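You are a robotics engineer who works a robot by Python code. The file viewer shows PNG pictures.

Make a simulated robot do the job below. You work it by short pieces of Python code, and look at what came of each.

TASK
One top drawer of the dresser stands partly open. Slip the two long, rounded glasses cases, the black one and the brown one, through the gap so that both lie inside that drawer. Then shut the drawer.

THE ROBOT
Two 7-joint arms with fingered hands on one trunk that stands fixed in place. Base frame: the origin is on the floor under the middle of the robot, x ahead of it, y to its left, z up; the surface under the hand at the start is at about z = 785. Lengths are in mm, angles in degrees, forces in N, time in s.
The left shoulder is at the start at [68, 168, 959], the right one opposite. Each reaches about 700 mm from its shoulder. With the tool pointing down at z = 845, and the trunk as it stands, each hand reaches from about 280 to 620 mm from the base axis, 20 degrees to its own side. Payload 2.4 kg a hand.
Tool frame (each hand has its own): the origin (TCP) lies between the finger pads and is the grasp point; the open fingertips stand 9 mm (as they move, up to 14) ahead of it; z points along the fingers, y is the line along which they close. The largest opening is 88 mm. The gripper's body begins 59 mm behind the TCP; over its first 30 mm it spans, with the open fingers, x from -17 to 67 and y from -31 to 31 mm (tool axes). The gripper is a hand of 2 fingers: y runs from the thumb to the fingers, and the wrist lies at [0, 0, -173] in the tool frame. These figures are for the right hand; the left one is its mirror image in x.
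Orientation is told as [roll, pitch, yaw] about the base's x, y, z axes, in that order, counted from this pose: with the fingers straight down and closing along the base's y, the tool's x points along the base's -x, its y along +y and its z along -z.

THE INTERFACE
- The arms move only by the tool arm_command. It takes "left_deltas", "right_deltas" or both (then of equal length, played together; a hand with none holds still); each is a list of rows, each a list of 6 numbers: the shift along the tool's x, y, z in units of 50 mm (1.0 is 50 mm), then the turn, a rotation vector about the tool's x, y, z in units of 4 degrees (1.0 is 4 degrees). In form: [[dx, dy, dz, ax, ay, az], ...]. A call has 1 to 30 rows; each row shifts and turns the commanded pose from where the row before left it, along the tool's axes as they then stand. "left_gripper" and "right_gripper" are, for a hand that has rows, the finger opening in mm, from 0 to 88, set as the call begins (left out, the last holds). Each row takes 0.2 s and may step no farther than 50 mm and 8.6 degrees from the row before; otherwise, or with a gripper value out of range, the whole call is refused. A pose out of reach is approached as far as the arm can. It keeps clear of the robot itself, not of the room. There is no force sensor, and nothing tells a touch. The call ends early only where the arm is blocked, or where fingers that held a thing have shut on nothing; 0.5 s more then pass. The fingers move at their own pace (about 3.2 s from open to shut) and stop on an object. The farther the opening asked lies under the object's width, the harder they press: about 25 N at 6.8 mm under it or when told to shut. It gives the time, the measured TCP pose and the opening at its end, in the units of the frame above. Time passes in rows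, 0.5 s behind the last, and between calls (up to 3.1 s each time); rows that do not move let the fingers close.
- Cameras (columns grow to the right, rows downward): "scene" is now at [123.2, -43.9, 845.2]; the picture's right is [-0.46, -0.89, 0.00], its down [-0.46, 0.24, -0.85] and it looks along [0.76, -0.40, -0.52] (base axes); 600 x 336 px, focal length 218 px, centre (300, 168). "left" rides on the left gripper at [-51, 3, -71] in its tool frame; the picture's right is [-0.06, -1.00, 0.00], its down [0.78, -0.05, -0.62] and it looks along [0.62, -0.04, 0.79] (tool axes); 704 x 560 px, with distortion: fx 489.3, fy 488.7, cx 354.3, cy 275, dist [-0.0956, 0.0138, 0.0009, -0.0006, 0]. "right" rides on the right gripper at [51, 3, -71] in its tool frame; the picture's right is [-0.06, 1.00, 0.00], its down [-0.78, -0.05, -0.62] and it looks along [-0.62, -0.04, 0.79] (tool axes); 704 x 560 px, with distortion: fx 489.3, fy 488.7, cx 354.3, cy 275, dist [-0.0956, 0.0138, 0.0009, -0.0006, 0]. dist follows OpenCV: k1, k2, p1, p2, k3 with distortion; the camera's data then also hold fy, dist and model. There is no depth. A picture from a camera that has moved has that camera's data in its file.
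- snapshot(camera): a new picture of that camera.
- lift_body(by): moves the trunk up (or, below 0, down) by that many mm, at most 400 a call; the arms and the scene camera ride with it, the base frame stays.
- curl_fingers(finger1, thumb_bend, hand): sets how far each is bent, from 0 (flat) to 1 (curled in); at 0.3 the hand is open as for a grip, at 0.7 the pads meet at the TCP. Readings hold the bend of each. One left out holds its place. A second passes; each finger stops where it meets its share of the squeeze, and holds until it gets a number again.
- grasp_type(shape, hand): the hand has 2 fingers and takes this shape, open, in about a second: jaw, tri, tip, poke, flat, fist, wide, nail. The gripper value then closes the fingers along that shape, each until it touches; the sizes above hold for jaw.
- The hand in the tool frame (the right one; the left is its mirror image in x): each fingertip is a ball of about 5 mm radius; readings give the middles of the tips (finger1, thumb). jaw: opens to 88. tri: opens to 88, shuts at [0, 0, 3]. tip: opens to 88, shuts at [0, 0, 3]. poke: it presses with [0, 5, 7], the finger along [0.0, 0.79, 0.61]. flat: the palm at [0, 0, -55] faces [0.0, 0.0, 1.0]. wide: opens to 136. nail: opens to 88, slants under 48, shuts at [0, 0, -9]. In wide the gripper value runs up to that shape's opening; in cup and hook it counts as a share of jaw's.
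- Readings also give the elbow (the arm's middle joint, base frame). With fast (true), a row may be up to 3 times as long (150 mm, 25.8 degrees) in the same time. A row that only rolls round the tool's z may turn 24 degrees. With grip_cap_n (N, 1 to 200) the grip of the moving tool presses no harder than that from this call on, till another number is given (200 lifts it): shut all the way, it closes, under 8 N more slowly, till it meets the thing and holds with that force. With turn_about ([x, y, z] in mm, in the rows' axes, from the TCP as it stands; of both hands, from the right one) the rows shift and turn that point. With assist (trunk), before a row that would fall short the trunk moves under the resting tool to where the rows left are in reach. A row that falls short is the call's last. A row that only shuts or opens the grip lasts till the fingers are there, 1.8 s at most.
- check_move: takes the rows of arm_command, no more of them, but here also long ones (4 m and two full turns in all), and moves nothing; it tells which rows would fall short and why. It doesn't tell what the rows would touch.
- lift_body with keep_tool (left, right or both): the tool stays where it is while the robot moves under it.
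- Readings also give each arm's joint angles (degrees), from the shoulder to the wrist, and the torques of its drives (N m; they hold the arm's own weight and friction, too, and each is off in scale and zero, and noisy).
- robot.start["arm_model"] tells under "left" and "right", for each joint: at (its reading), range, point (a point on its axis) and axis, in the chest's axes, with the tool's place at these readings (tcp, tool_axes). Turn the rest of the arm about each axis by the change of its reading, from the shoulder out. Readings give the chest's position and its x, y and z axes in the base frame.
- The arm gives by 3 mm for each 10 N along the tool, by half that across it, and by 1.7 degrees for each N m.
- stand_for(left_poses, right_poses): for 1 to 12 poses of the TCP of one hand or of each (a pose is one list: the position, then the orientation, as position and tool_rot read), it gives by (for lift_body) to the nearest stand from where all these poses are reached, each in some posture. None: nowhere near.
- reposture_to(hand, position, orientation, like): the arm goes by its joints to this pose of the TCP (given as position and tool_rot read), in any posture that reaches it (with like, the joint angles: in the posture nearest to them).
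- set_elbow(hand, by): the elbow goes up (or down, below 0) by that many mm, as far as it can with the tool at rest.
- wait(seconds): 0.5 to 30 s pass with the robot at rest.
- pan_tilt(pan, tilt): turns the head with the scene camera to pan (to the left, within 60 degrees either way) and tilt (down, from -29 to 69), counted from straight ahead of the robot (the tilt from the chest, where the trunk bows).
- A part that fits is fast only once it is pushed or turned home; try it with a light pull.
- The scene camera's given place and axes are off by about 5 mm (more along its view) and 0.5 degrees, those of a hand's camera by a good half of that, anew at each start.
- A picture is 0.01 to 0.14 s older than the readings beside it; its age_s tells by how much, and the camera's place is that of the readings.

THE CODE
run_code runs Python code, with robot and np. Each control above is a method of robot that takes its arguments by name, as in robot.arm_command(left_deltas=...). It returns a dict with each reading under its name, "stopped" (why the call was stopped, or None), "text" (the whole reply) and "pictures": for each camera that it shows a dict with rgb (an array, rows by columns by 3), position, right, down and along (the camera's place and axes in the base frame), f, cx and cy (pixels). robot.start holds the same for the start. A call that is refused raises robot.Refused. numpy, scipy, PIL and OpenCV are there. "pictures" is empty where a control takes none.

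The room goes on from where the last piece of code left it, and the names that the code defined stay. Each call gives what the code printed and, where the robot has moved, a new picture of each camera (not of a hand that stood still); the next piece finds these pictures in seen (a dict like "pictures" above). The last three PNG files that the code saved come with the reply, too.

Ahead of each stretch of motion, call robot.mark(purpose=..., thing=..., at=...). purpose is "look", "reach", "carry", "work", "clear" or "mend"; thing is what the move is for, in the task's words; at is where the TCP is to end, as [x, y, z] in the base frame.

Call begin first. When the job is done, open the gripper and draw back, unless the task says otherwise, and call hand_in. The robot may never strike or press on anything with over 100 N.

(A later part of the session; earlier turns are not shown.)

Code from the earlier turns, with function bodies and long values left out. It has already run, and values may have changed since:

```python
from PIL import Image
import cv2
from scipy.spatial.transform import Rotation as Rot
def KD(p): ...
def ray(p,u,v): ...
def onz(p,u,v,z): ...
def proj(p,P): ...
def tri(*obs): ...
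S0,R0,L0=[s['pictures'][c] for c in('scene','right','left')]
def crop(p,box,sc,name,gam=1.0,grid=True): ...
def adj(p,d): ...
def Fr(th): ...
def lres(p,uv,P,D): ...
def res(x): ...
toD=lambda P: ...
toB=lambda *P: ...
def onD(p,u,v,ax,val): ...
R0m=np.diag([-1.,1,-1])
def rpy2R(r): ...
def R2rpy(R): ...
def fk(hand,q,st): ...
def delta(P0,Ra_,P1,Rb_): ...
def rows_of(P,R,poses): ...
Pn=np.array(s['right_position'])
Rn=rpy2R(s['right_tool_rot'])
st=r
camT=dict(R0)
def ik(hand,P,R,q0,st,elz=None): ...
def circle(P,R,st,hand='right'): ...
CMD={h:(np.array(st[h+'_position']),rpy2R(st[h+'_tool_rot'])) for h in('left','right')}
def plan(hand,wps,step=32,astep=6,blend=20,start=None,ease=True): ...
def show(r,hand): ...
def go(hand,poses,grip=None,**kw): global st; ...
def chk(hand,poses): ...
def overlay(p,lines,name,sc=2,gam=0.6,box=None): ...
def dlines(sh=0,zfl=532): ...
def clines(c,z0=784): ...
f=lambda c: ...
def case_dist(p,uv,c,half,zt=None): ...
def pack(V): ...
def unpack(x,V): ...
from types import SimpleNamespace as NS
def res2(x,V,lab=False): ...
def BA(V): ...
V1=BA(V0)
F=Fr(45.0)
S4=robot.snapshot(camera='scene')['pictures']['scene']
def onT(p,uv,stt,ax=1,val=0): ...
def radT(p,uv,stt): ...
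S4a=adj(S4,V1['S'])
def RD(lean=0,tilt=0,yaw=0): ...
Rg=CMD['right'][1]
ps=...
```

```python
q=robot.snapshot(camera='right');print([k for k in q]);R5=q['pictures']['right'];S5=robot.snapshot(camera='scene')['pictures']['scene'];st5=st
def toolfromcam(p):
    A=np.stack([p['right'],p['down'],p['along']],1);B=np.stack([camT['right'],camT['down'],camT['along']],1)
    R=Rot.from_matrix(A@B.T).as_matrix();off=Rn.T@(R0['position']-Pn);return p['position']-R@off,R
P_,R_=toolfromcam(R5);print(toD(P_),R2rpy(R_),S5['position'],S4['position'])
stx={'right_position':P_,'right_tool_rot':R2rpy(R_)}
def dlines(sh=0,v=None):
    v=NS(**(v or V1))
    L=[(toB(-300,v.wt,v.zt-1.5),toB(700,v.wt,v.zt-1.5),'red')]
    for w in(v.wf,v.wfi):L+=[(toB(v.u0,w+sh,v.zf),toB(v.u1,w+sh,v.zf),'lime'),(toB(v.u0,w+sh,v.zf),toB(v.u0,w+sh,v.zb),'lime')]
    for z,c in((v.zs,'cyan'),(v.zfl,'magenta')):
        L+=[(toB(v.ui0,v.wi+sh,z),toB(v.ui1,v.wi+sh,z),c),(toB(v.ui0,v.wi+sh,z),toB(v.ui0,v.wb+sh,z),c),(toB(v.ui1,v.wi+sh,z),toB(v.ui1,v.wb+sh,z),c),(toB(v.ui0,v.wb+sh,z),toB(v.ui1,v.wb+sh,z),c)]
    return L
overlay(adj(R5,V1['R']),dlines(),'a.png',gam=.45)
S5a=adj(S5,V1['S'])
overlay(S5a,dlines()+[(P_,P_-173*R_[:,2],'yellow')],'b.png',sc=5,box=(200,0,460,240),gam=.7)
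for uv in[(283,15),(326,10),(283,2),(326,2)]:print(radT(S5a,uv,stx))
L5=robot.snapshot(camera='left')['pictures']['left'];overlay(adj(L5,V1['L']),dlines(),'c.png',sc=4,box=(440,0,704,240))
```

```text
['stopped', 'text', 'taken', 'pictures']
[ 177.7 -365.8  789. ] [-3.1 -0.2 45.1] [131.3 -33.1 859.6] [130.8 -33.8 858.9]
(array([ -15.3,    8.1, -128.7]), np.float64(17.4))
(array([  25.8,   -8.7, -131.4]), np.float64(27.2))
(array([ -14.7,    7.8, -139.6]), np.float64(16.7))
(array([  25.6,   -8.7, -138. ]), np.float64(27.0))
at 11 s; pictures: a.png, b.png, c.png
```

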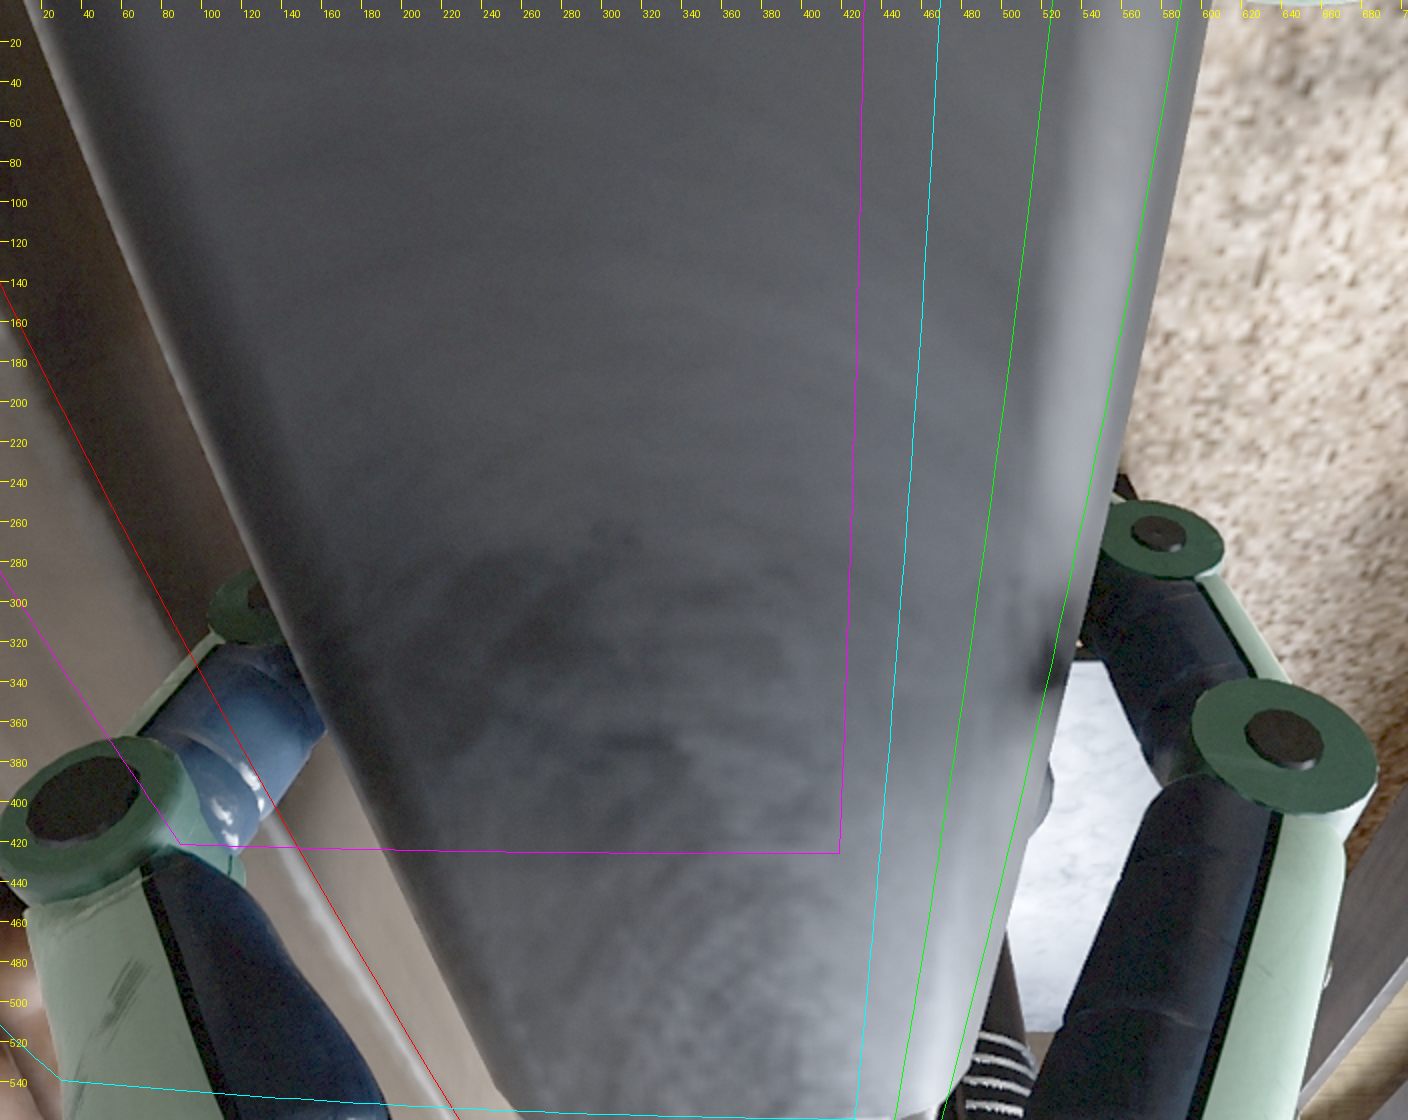

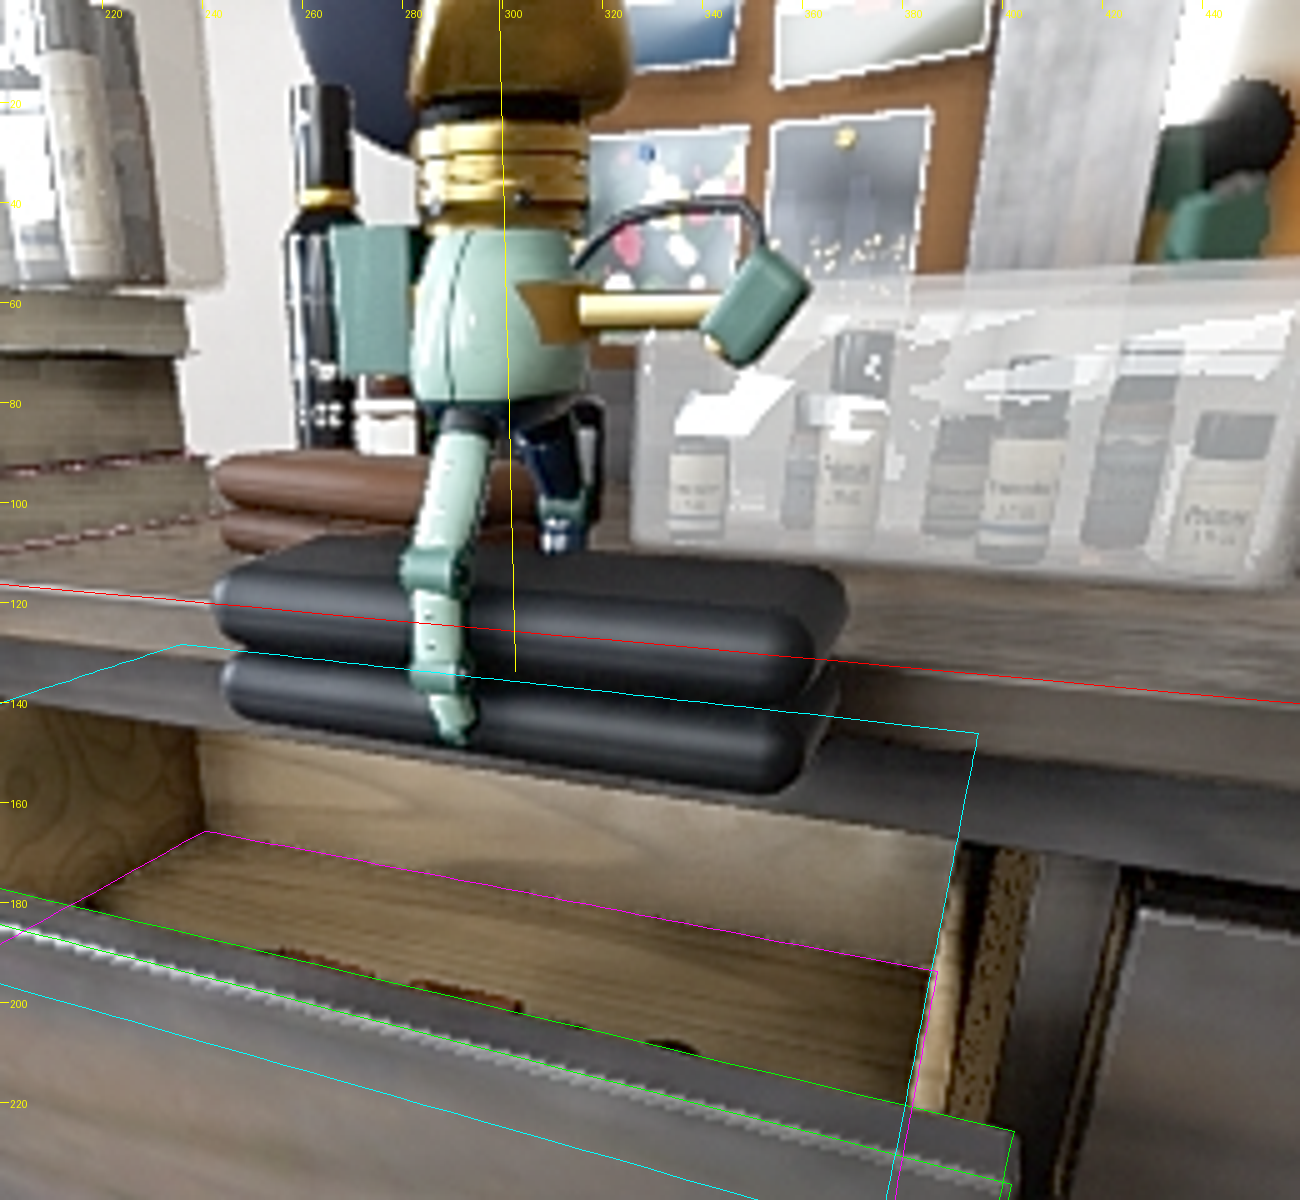

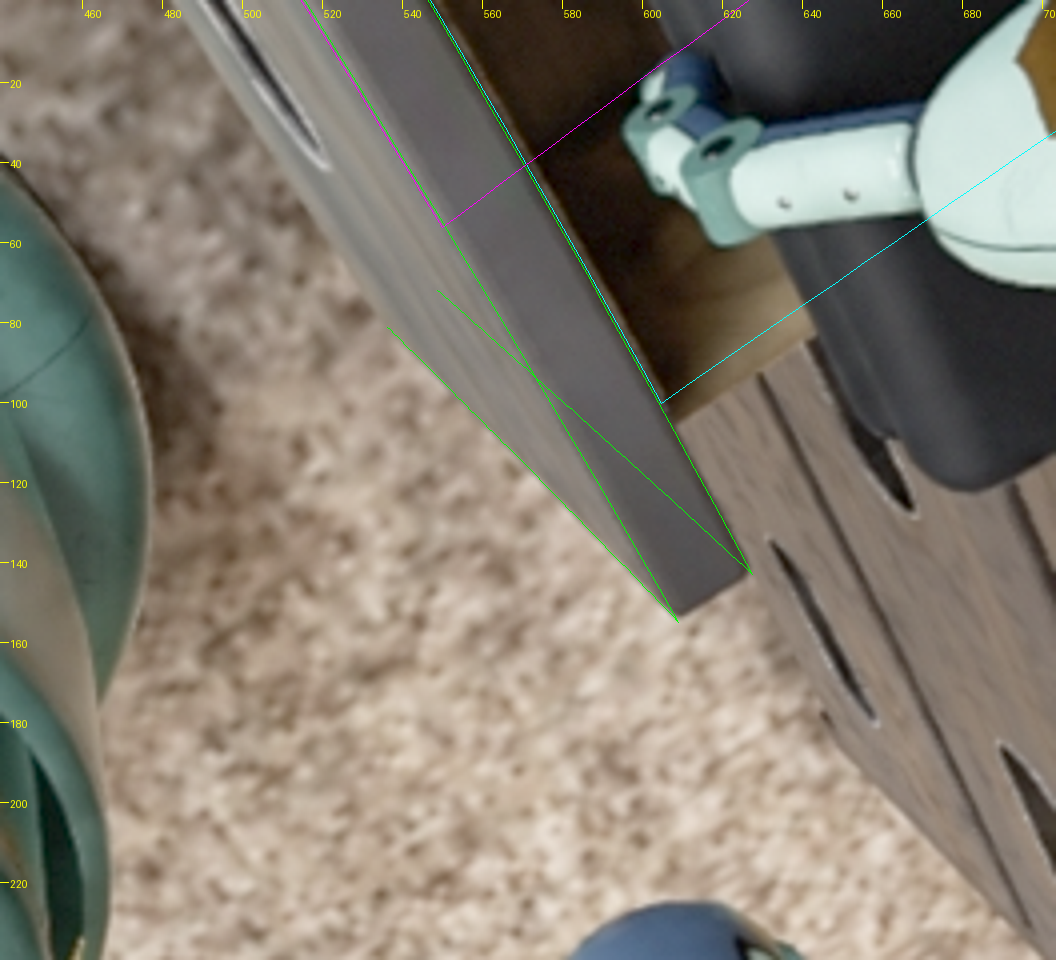

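```python
ps=plan('right',[(toB(178,-370,740),RD(3)),(toB(178,-377,700),RD(3.3)),(toB(178,-383,650),RD(4)),(toB(178,-384,600),RD(4.5))],step=24,blend=8);print(len(ps))
r=go('right',ps)
```

```text
10
t 13.2 stopped None pos [397.8, -144.6, 600.4] D [ 179.  -383.5  600.4] rot [-4.4, 0.2, 45.2] err [0.4 1.1 0.4]
 grip 51.0 [[-0.5, 31.2, 2.3], [0.5, -32.8, 3.9]] elbowD [ -13.5 -430.4  928.5] chest [51.6, -0.7, 964.8]
 q [96.4, 37.0, -125.4, 102.0, 71.4, -56.1, -61.6] tau [8.97, -0.48, 3.6, 0.22, -0.09, 0.0, 0.09]
 !! right joints allow a turn about the tool's z of [250.0, -110.0]
at 13 s; pictures: scene, right
```

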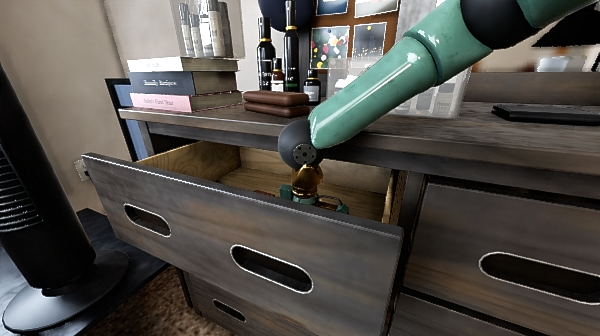

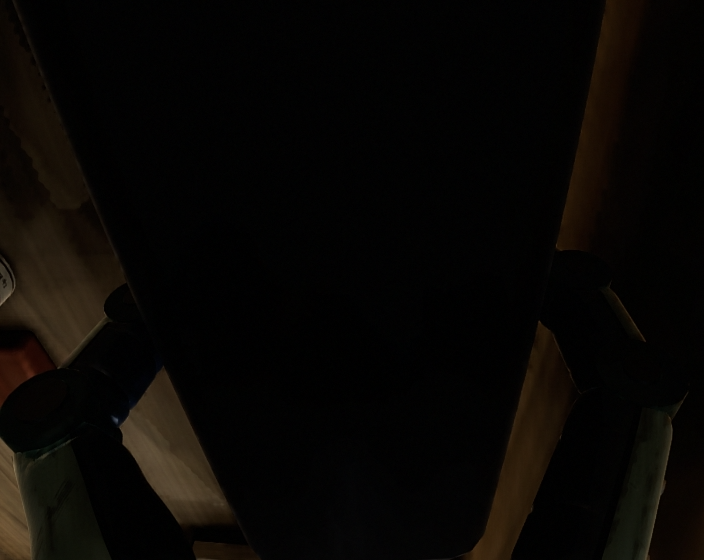

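```python
S6=seen['scene'];R6=seen['right'];st6=st
P_,R_=toolfromcam(R6);print(toD(P_),R2rpy(R_))
def armlines(stt):
    P,R,pts,_=fk('right',stt['right_joint angles'],stt);return [(P,pts[5],'yellow'),(pts[5],pts[3],'yellow')]
overlay(adj(S6,V1['S']),dlines()+armlines(st),'a.png',sc=4,box=(180,0,520,260),gam=.7)
L6=robot.snapshot(camera='left')['pictures']['left'];overlay(adj(L6,V1['L']),dlines()+armlines(st),'b.png',sc=4,box=(440,0,704,240))
overlay(adj(R6,V1['R']),dlines(),'c.png',gam=.45)
```

```text
[ 178.6 -383.4  600.3] [-4.4  0.4 45. ]
at 13 s; pictures: a.png, b.png, c.png
```

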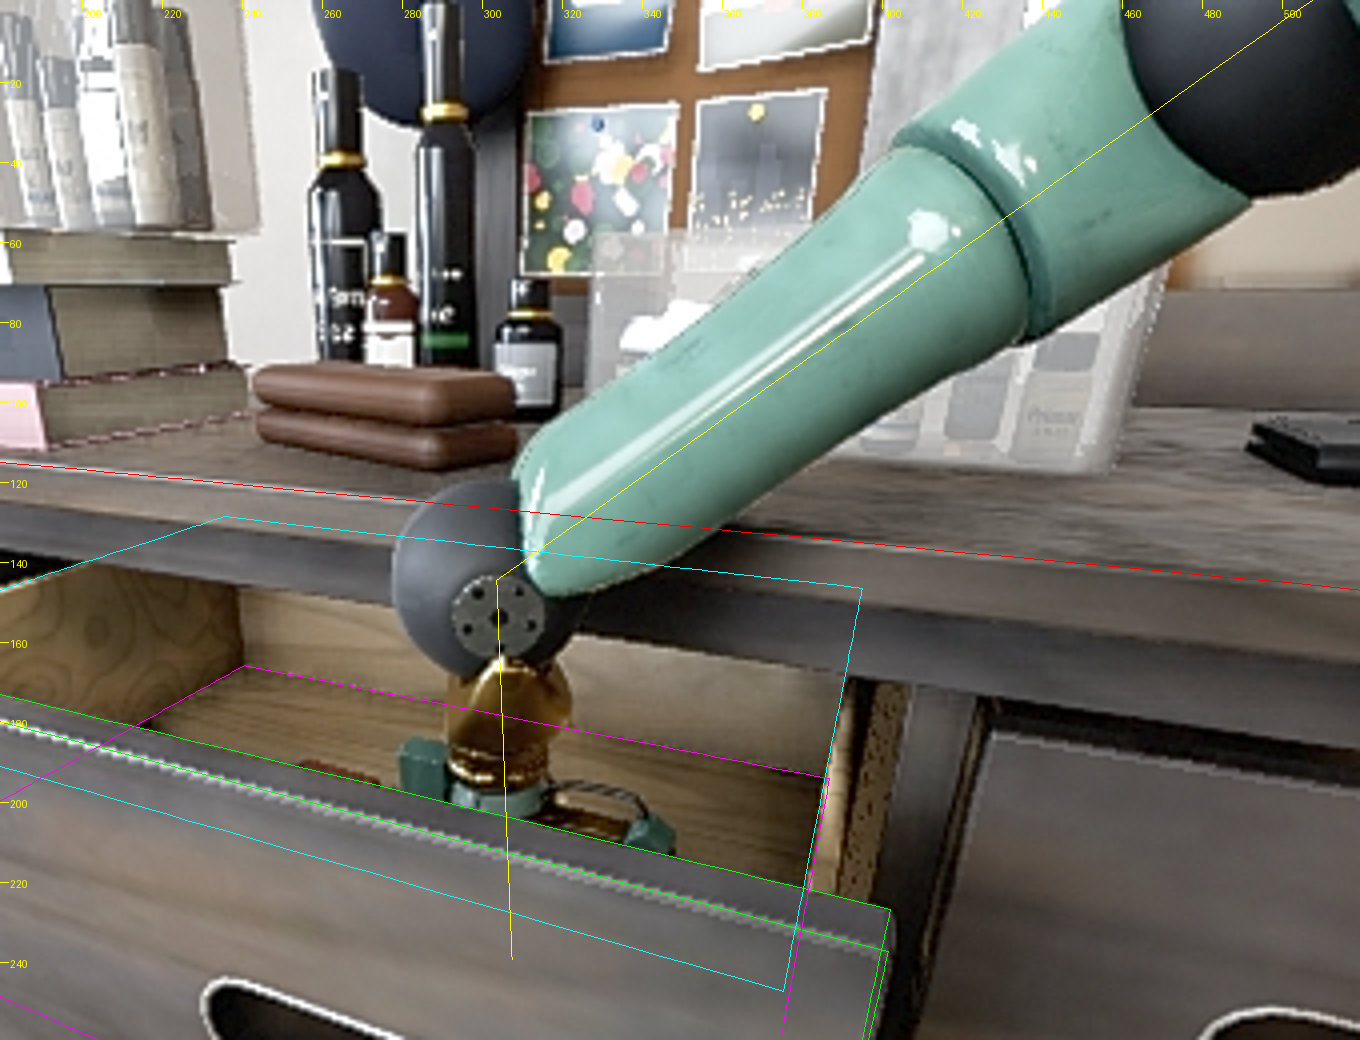

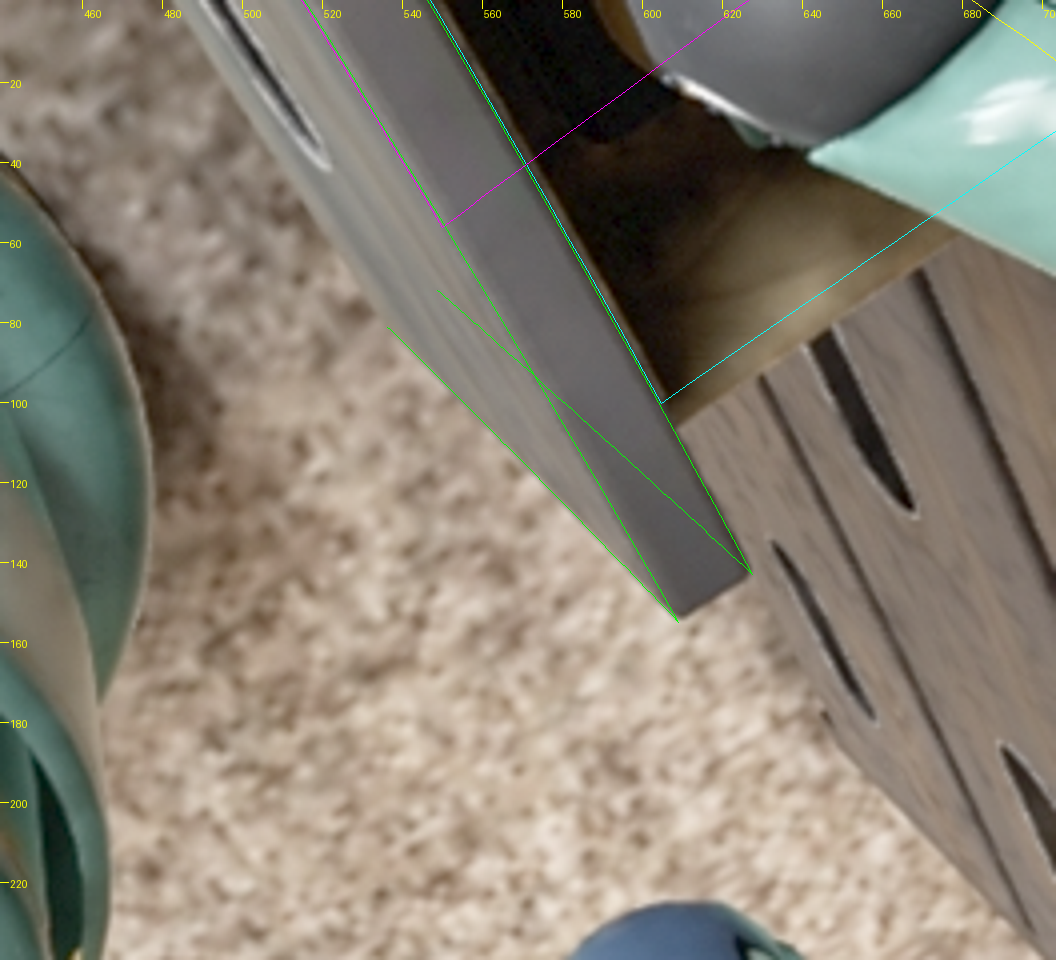

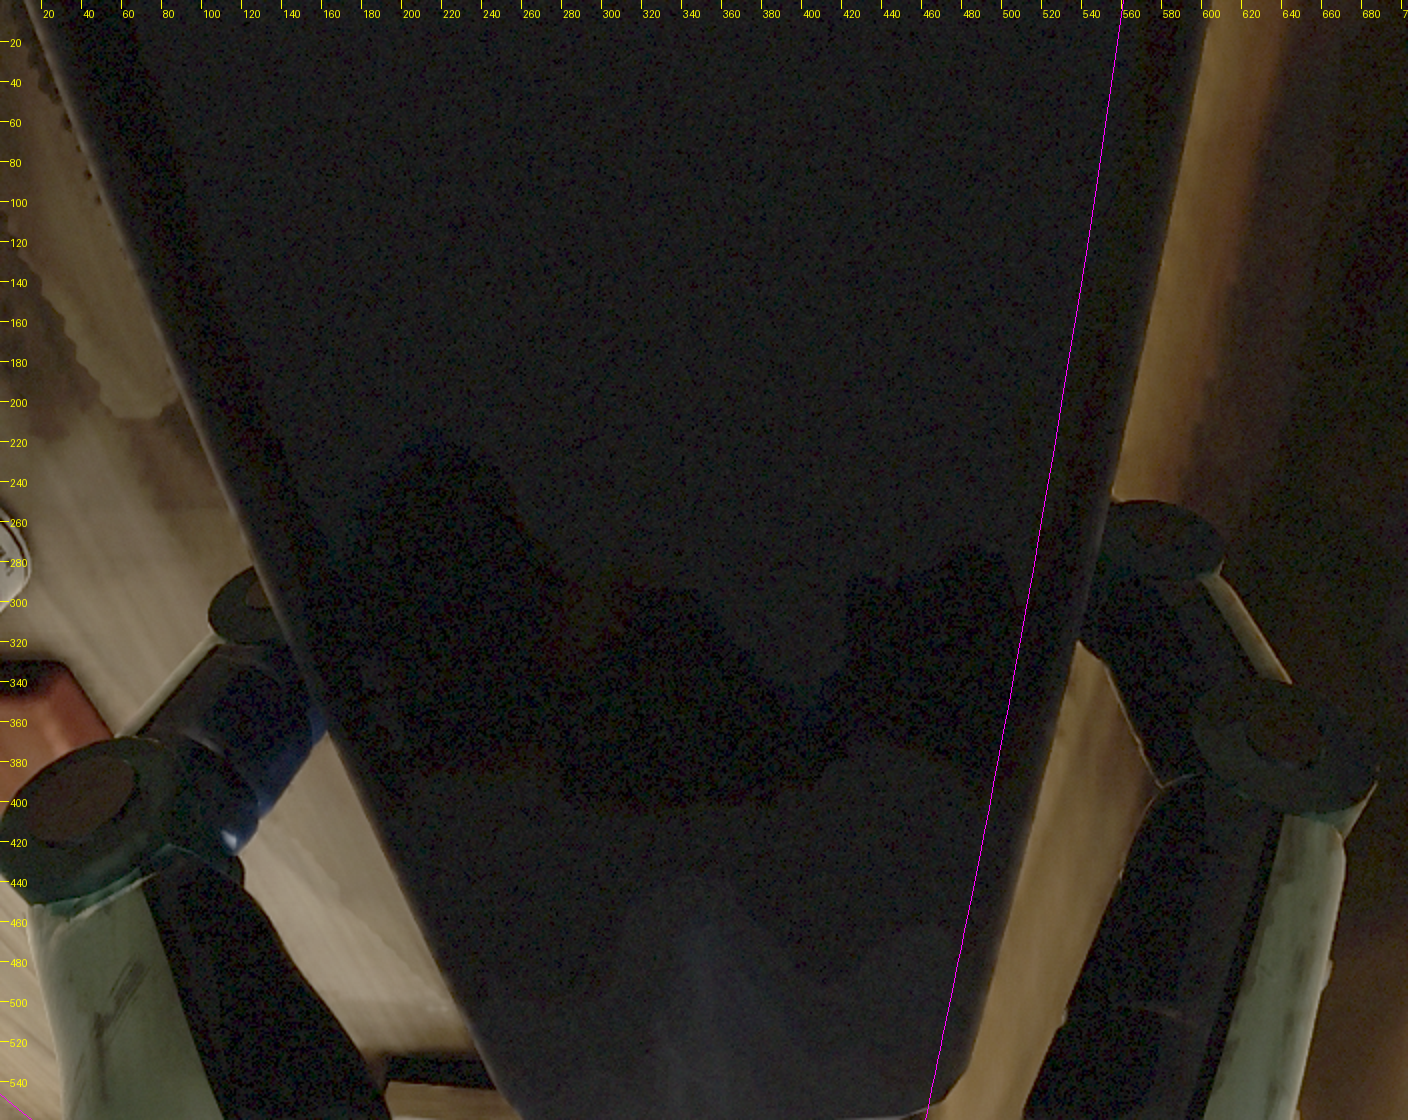

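```python
R6a=adj(R6,V1['R']);R0a=adj(R0,V1['R'])
for z in(515,520,525,530,535,540):
    print(z,'top',onD(R0a,628.5,147,2,z),onD(R0a,572,190,2,z),onD(R6a,220,541.5,2,z),' bottom',onD(R0a,617,141,2,z),onD(R0a,567,184,2,z),onD(R6a,220,527,2,z))
imgs=[robot.snapshot(camera='right')['pictures']['right']['rgb'].astype(float) for i in range(6)]
Rm_=dict(R6);Rm_['rgb']=np.clip(np.mean(imgs,0)*2.5,0,255)
crop(Rm_,(170,490,280,560),12,'a.png',.5)
R0b=dict(R0);R0b['rgb']=np.clip(R0['rgb']*2.5,0,255)
crop(R0b,(550,125,650,200),12,'b.png',.5)
S6a=adj(S6,V1['S']);P,R,pts,_=fk('right',st['right_joint angles'],st)
Wr=P_-173*R_[:,2];El=np.array(st['right_elbow']);print(toD(pts[5]),toD(pts[3]),toD(Wr),toD(El))
for uv in[(330,93),(355,136),(365,69),(395,107),(402,34),(440,85)]:
    o_,d_=ray(S6a,*uv);n=np.cross(d_,El-Wr);n/=np.linalg.norm(n);print(uv,round(n@(o_-Wr),1))
```

```text
515 top [ 501.1 -347.4  515. ] [ 498.1 -443.   515. ] [ 517.2 -519.   515. ]  bottom [ 480.5 -354.2  515. ] [ 483.9 -442.4  515. ] [ 489.9 -511.9  515. ]
520 top [ 497.4 -347.9  520. ] [ 494.4 -442.7  520. ] [ 504.7 -514.4  520. ]  bottom [ 476.9 -354.6  520. ] [ 480.3 -442.1  520. ] [ 478.2 -507.5  520. ]
525 top [ 493.7 -348.3  525. ] [ 490.7 -442.4  525. ] [ 492.2 -509.8  525. ]  bottom [ 473.4 -355.   525. ] [ 476.7 -441.8  525. ] [ 466.6 -503.1  525. ]
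530 top [ 489.9 -348.8  530. ] [ 486.9 -442.1  530. ] [ 479.7 -505.2  530. ]  bottom [ 469.8 -355.4  530. ] [ 473.1 -441.5  530. ] [ 455.  -498.8  530. ]
535 top [ 486.2 -349.2  535. ] [ 483.2 -441.8  535. ] [ 467.2 -500.6  535. ]  bottom [ 466.2 -355.8  535. ] [ 469.5 -441.2  535. ] [ 443.4 -494.4  535. ]
540 top [ 482.5 -349.7  540. ] [ 479.5 -441.5  540. ] [ 454.7 -496.   540. ]  bottom [ 462.6 -356.2  540. ] [ 465.9 -440.9  540. ] [ 431.7 -490.   540. ]
[ 177.3 -368.1  774.9] [ -12.5 -429.6  927.4] [ 179.7 -370.1  772.8] [ -13.5 -430.4  928.5]
(330, 93) -32.9
(355, 136) 28.6
(365, 69) -30.0
(395, 107) 26.2
(402, 34) -35.5
(440, 85) 33.5
at 13 s; pictures: a.png, b.png
```

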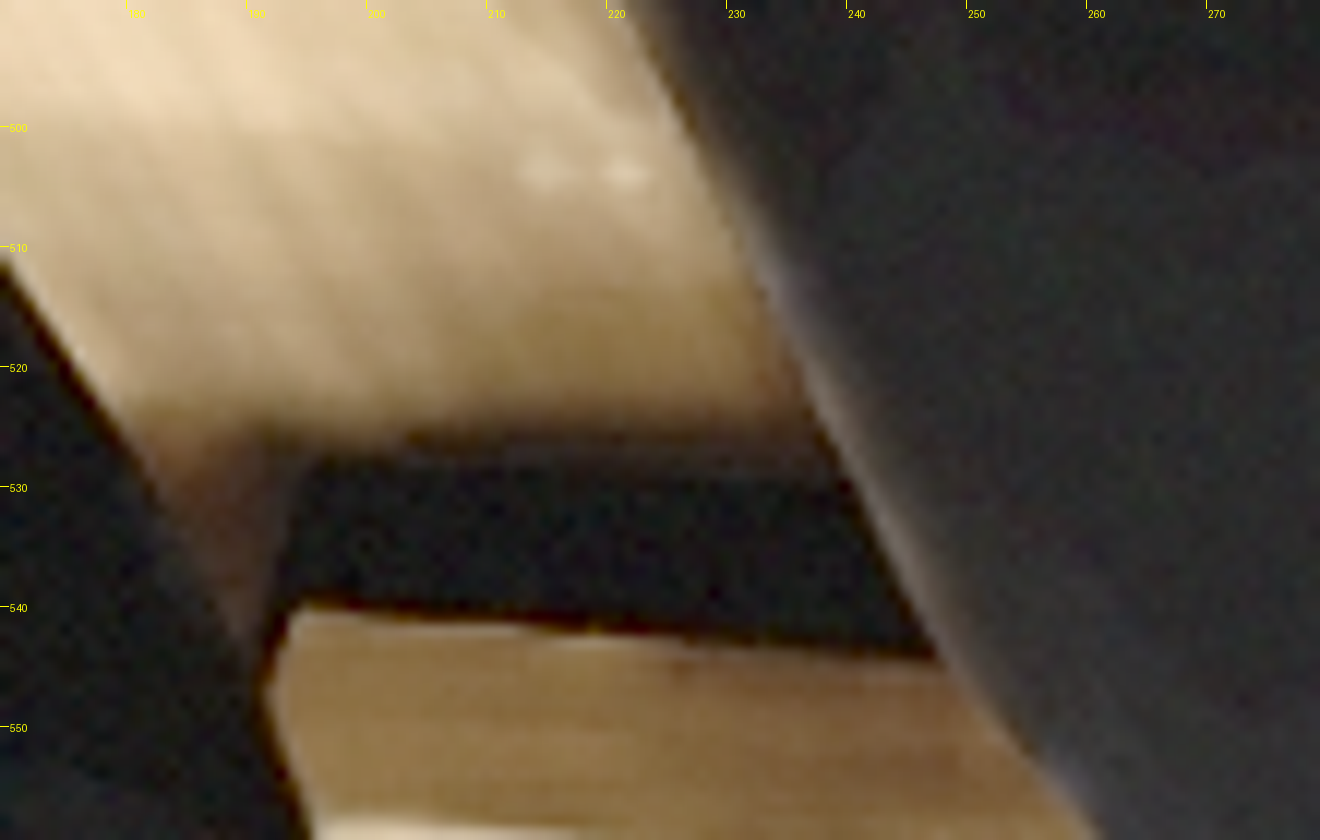

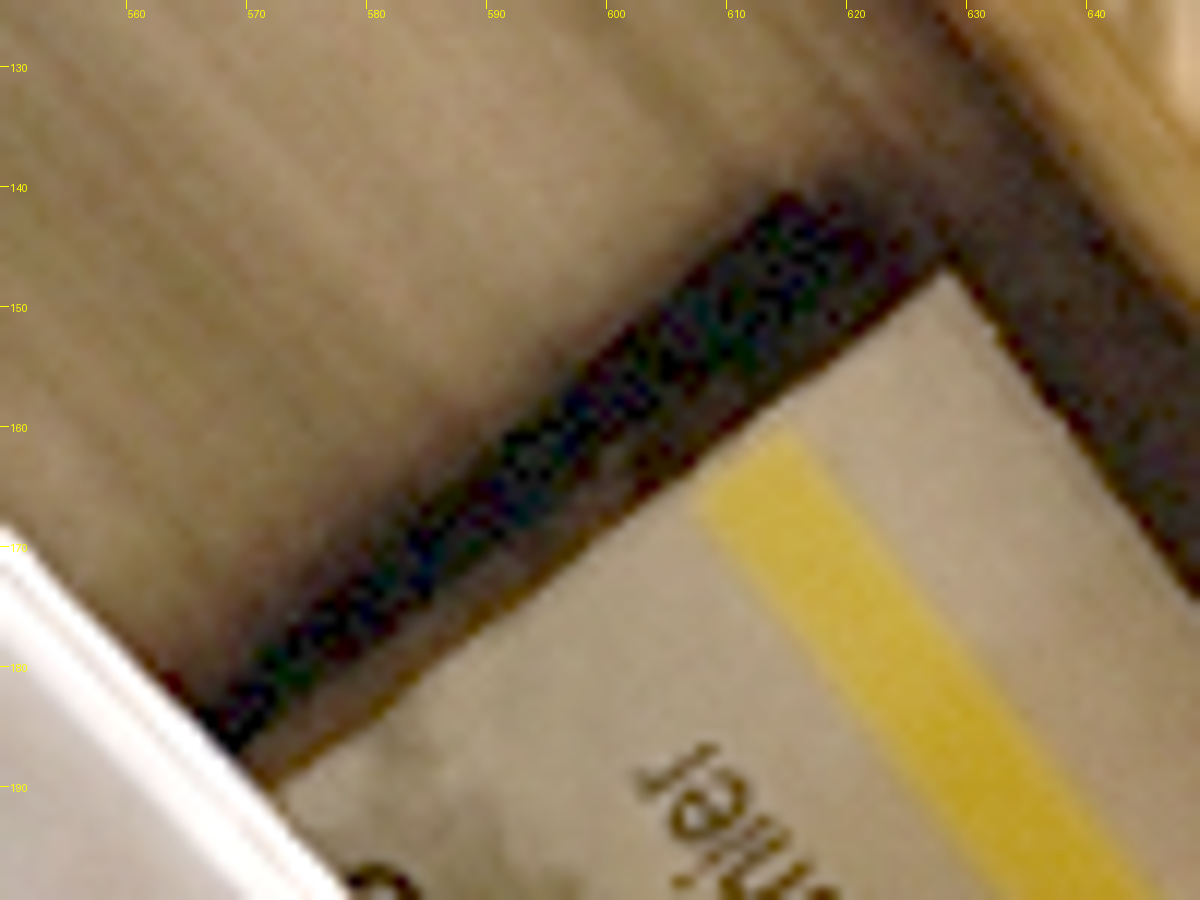

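```python
def clear(stt):
    Wr=np.array(stt['right_position'])-173*rpy2R(stt['right_tool_rot'])[:,2];E=np.array(stt['right_elbow'])
    L=np.array([toD(Wr+(E-Wr)*t) for t in np.linspace(0,1,50)])
    print(' forearm axis to top edge',np.hypot(np.maximum(L[:,1]+429,0),np.maximum(np.maximum(L[:,2]-786,762-L[:,2]),0)).min().round(1))
r=robot.set_elbow(hand='right',by=45);st=r;show(r,'right');clear(r)
if r['stopped'] is None and r['right_elbow'][2]>950:
    r=go('right',plan('right',[(toB(178,-386,541),RD(4.5))],step=14));clear(r)
```

```text
t 14.3 stopped None pos [398.8, -145.1, 599.8] D [ 179.4 -384.6  599.8] rot [-4.5, 0.3, 45.2] err [ 1.4  0.6 -0.2]
 grip 51.0 [[-0.5, 31.2, 2.3], [0.5, -32.8, 3.9]] elbowD [  27.6 -420.3  971.6] chest [51.6, -0.2, 963.1]
 q [108.5, 27.3, -144.1, 102.5, 79.0, -41.7, -56.2] tau [9.17, -1.01, 3.07, -0.3, 0.02, -0.11, 0.02]
 forearm axis to top edge 53.0
t 16.6 stopped stopped in row 7 (right hand): the arm was blocked; the commanded pose is now the measured one pos [395.6, -142.4, 547.8] D [ 179.  -380.4  547.8] rot [-4.5, 0.2, 45.4] err [-3.2  4.7  6.8]
 grip 51.0 [[-0.5, 31.2, 2.3], [0.5, -32.8, 3.9]] elbowD [  17.5 -415.2  907.3] chest [48.6, 1.0, 962.7]
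 q [93.3, 29.3, -133.7, 93.0, 71.3, -45.8, -59.4] tau [9.28, -0.65, 3.31, -1.47, 0.06, 0.15, -0.07]
 !! right joints allow a turn about the tool's z of [250.0, -110.0]
 !! stopped in row 7 (right hand) the arm was blocked; the commanded pose is now the measured one
 forearm axis to top edge 43.7
at 17 s; pictures: scene, right
```

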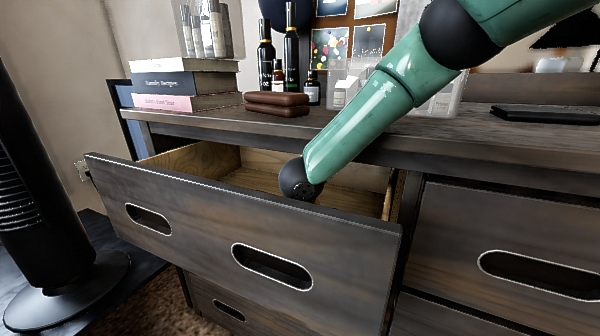

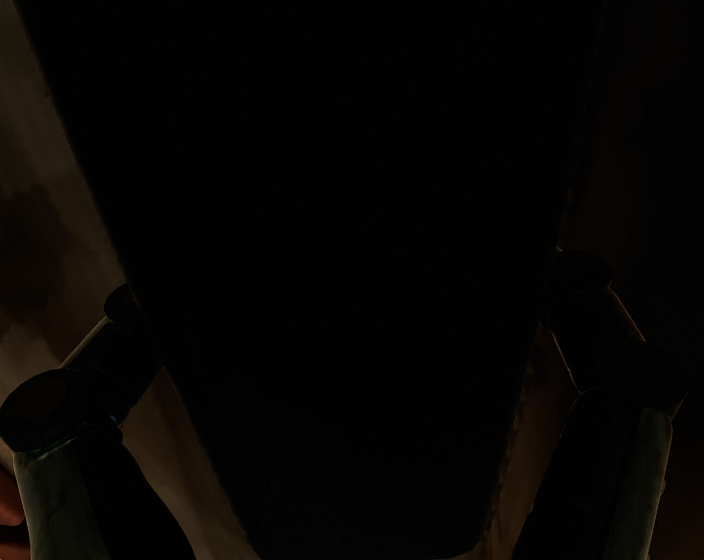

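```python
print(st['text'])
def snapavg(c,n=6):
    ps=[robot.snapshot(camera=c)['pictures'][c] for i in range(n)];p=dict(ps[-1]);p['rgb']=np.mean([q['rgb'].astype(float) for q in ps],0);return p
R7=snapavg('right');S7=snapavg('scene',1);L7=snapavg('left',3);st7=st
P_,R_=toolfromcam(R7);print(toD(P_),R2rpy(R_),S7['position'],S6['position'])
R6m=dict(R6);R6m['rgb']=np.mean(imgs,0)
def gain(p,g): q=dict(p);q['rgb']=np.clip(p['rgb']*g,0,255);return q
overlay(gain(adj(R7,V1['R']),4),dlines(),'a.png',gam=.6)
overlay(gain(adj(R6m,V1['R']),4),dlines(),'b.png',gam=.6)
overlay(adj(L7,V1['L']),dlines()+armlines(st),'c.png',sc=5,box=(480,0,704,200))
```

```text
clock: 16.6
left_position: [355.3, 45.8, 1026.8]
left_tool_rot: [0.0, 0.1, 0.0]
left_gripper_width: 88.1
left_shape: jaw
left_bend: [0.3, 0.3]
left_fingertips: [[0.6, 48.6, 2.7], [0.5, -50.5, 2.3]]
left_joint angles: [128.3, 24.7, -72.2, 94.0, 119.5, -115.2, 170.1]
left_joint torques: [7.63, 0.26, 2.43, -1.45, 0.0, -0.03, -0.1]
left_elbow: [290.9, 254.6, 1084.7]
right_position: [395.6, -142.4, 547.8]
right_tool_rot: [-4.5, 0.2, 45.4]
right_gripper_width: 51.0
right_shape: jaw
right_bend: [0.47, 0.48]
right_fingertips: [[-0.5, 31.2, 2.3], [0.5, -32.8, 3.9]]
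right_joint angles: [93.3, 29.3, -133.7, 93.0, 71.3, -45.8, -59.4]
right_joint torques: [9.28, -0.65, 3.31, -1.47, 0.06, 0.15, -0.07]
right_elbow: [306.0, -281.2, 907.3]
right joints allow a turn about the tool's z of: [250.0, -110.0]
trunk travel left (down, up): [-191.0, 659.0]
chest position: [48.6, 1.0, 962.7]
chest axes: [[0.9811, -0.0005, -0.1935], [0.0004, 1.0, -0.0006], [0.1935, 0.0005, 0.9811]]
head pan, tilt: [-20.0, 22.9]
stopped in row 7 (right hand): the arm was blocked; the commanded pose is now the measured one
[ 180.7 -377.9  548.6] [-4.4  0.4 45.2] [128.8 -32.4 858.6] [131.4 -33.1 860.9]
at 17 s; pictures: a.png, b.png, c.png
```

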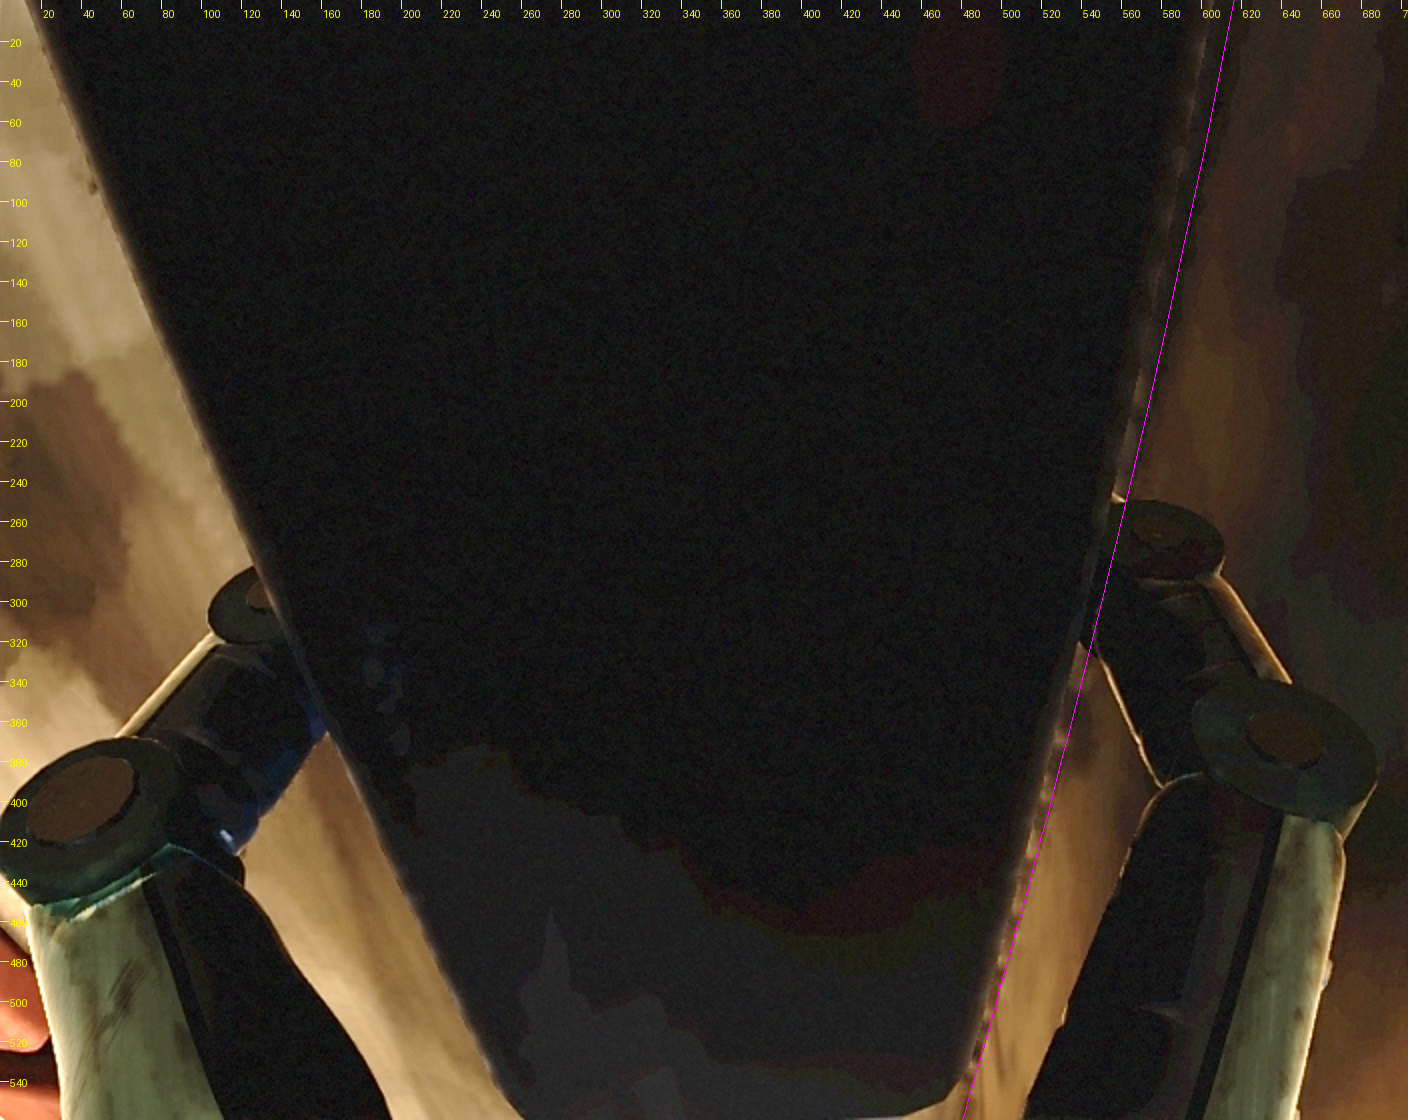

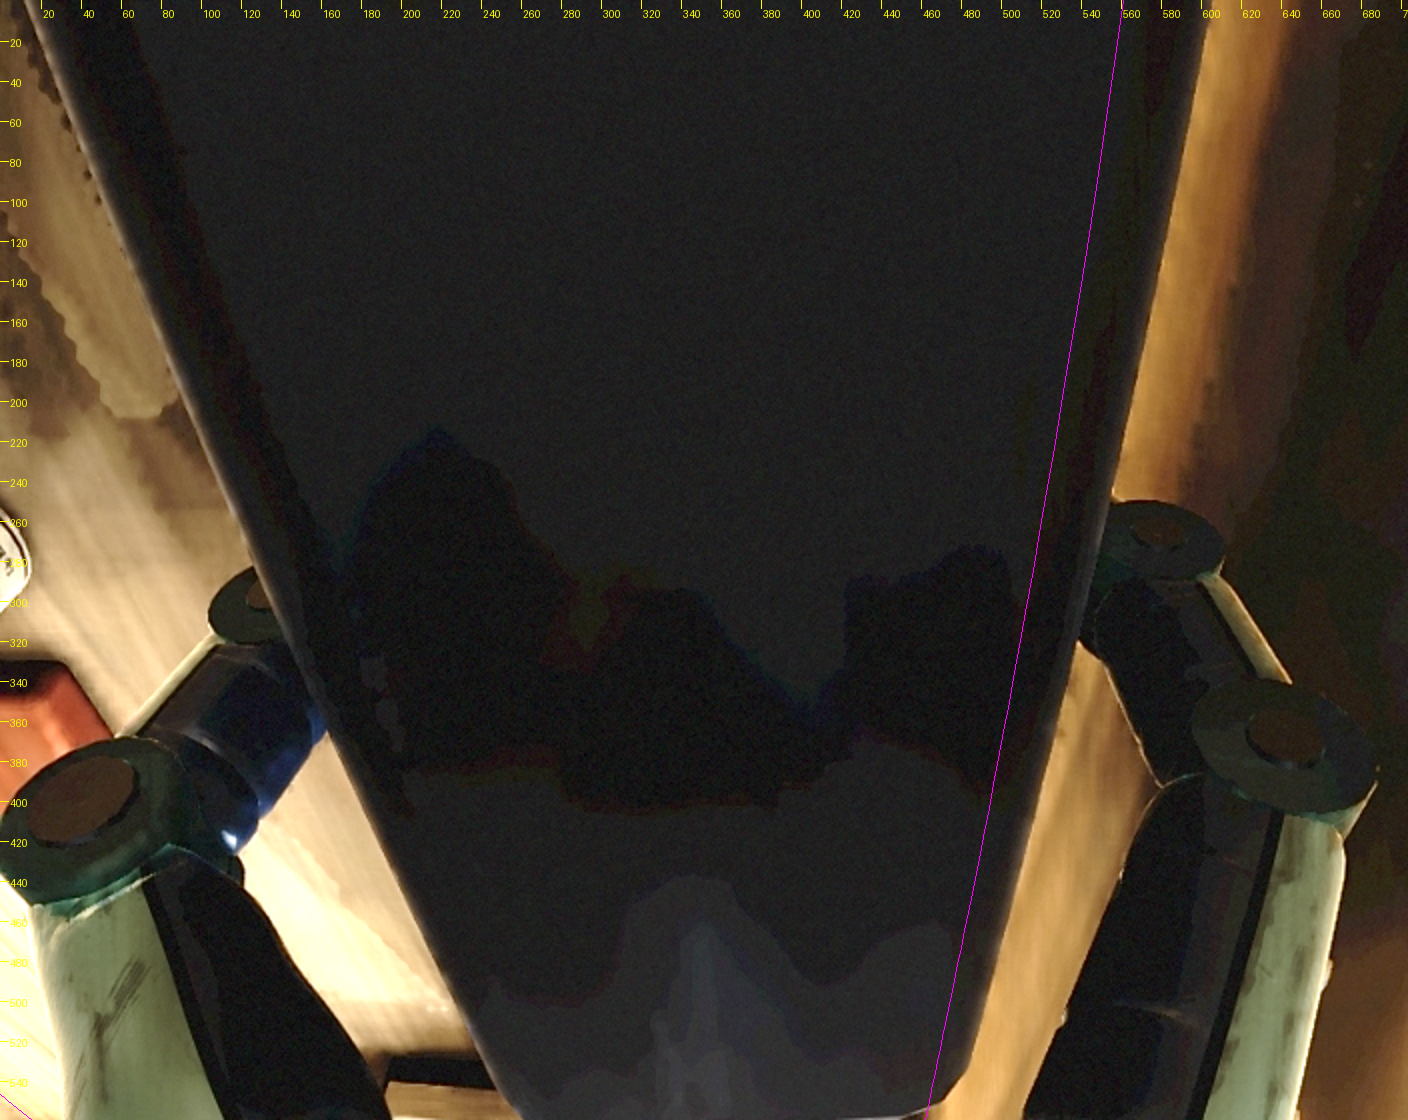

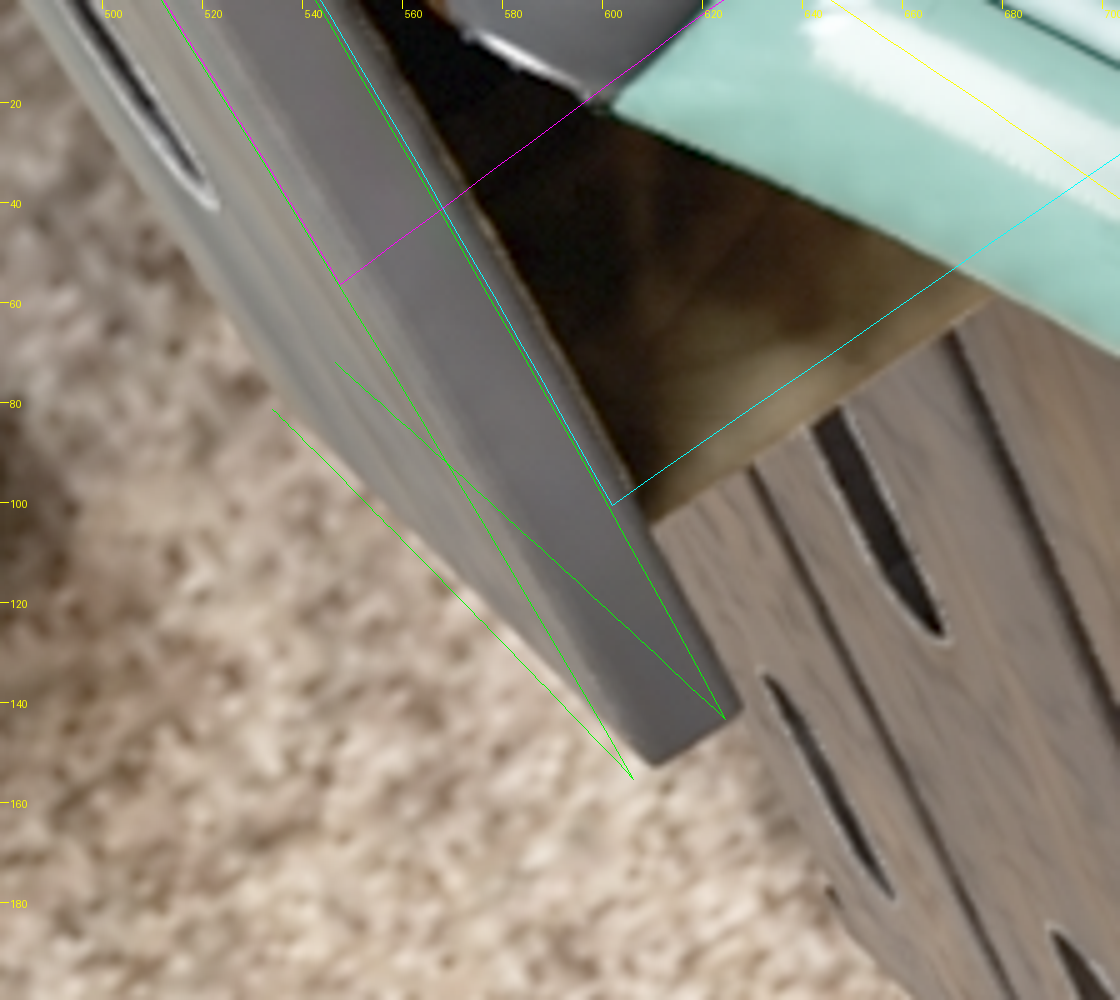

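```python
for Lp,stt,uvs in[(L6,st6,[(645,41),(675,54),(703,68)]),(L7,st7,[(603,21),(640,37),(675,54),(703,71)])]:
    Wr=np.array(stt['right_position'])-173*rpy2R(stt['right_tool_rot'])[:,2];El=np.array(stt['right_elbow'])
    for uv in uvs:
        o_,d_=ray(adj(Lp,V1['L']),*uv);a=(El-Wr)/np.linalg.norm(El-Wr);n=np.cross(d_,a);n/=np.linalg.norm(n)
        t=np.linalg.lstsq(np.stack([d_,-a],1),Wr-o_,rcond=None)[0];print(uv,round(n@(o_-Wr),1),'along',round(t[1]),toD(n).round(2).tolist())
for Lp in(L0,L5,L6,L7):print(toD(Lp['position']),np.array(Lp['along']).round(4).tolist())
def rect(p,z,u0=130,u1=420,w0=-540,w1=-330,sc=4):
    uu,ww=np.meshgrid(np.arange(u0,u1,1/sc),np.arange(w0,w1,1/sc));P=np.stack([uu.ravel(),ww.ravel(),np.full(uu.size,z)],1)@F.T
    uv=proj(p,P).reshape(*uu.shape,2).astype(np.float32)
    return cv2.remap(p['rgb'].astype(np.float32),uv[...,0],uv[...,1],cv2.INTER_LINEAR)
A=rect(adj(R6m,V1['R']),521,w1=-400);B=rect(adj(R7,V1['R']),521,w1=-400)
Image.fromarray((255*np.clip(np.vstack([A,B])*3/255,0,1)**.6).astype(np.uint8)).save('a.png')
overlay(adj(S7,V1['S']),dlines()+armlines(st),'b.png',sc=4,box=(180,0,520,260),gam=.7)
```

```text
(645, 41) 31.9 along 22 [-0.36, 0.93, -0.09]
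(675, 54) 27.6 along 41 [-0.37, 0.93, -0.1]
(703, 68) 24.3 along 59 [-0.37, 0.92, -0.1]
(603, 21) 28.6 along 21 [-0.36, 0.93, -0.07]
(640, 37) 23.1 along 49 [-0.37, 0.93, -0.08]
(675, 54) 18.9 along 75 [-0.38, 0.92, -0.09]
(703, 71) 17.0 along 96 [-0.38, 0.92, -0.09]
[ 319.6 -251.3 1099.3] [-0.6182, -0.0392, -0.785]
[ 319.6 -251.2 1098.9] [-0.6187, -0.0388, -0.7847]
[ 319.8 -251.3 1098.9] [-0.619, -0.0387, -0.7844]
[ 319.  -253.4 1098.3] [-0.6197, -0.0399, -0.7838]
at 17 s; pictures: a.png, b.png
```

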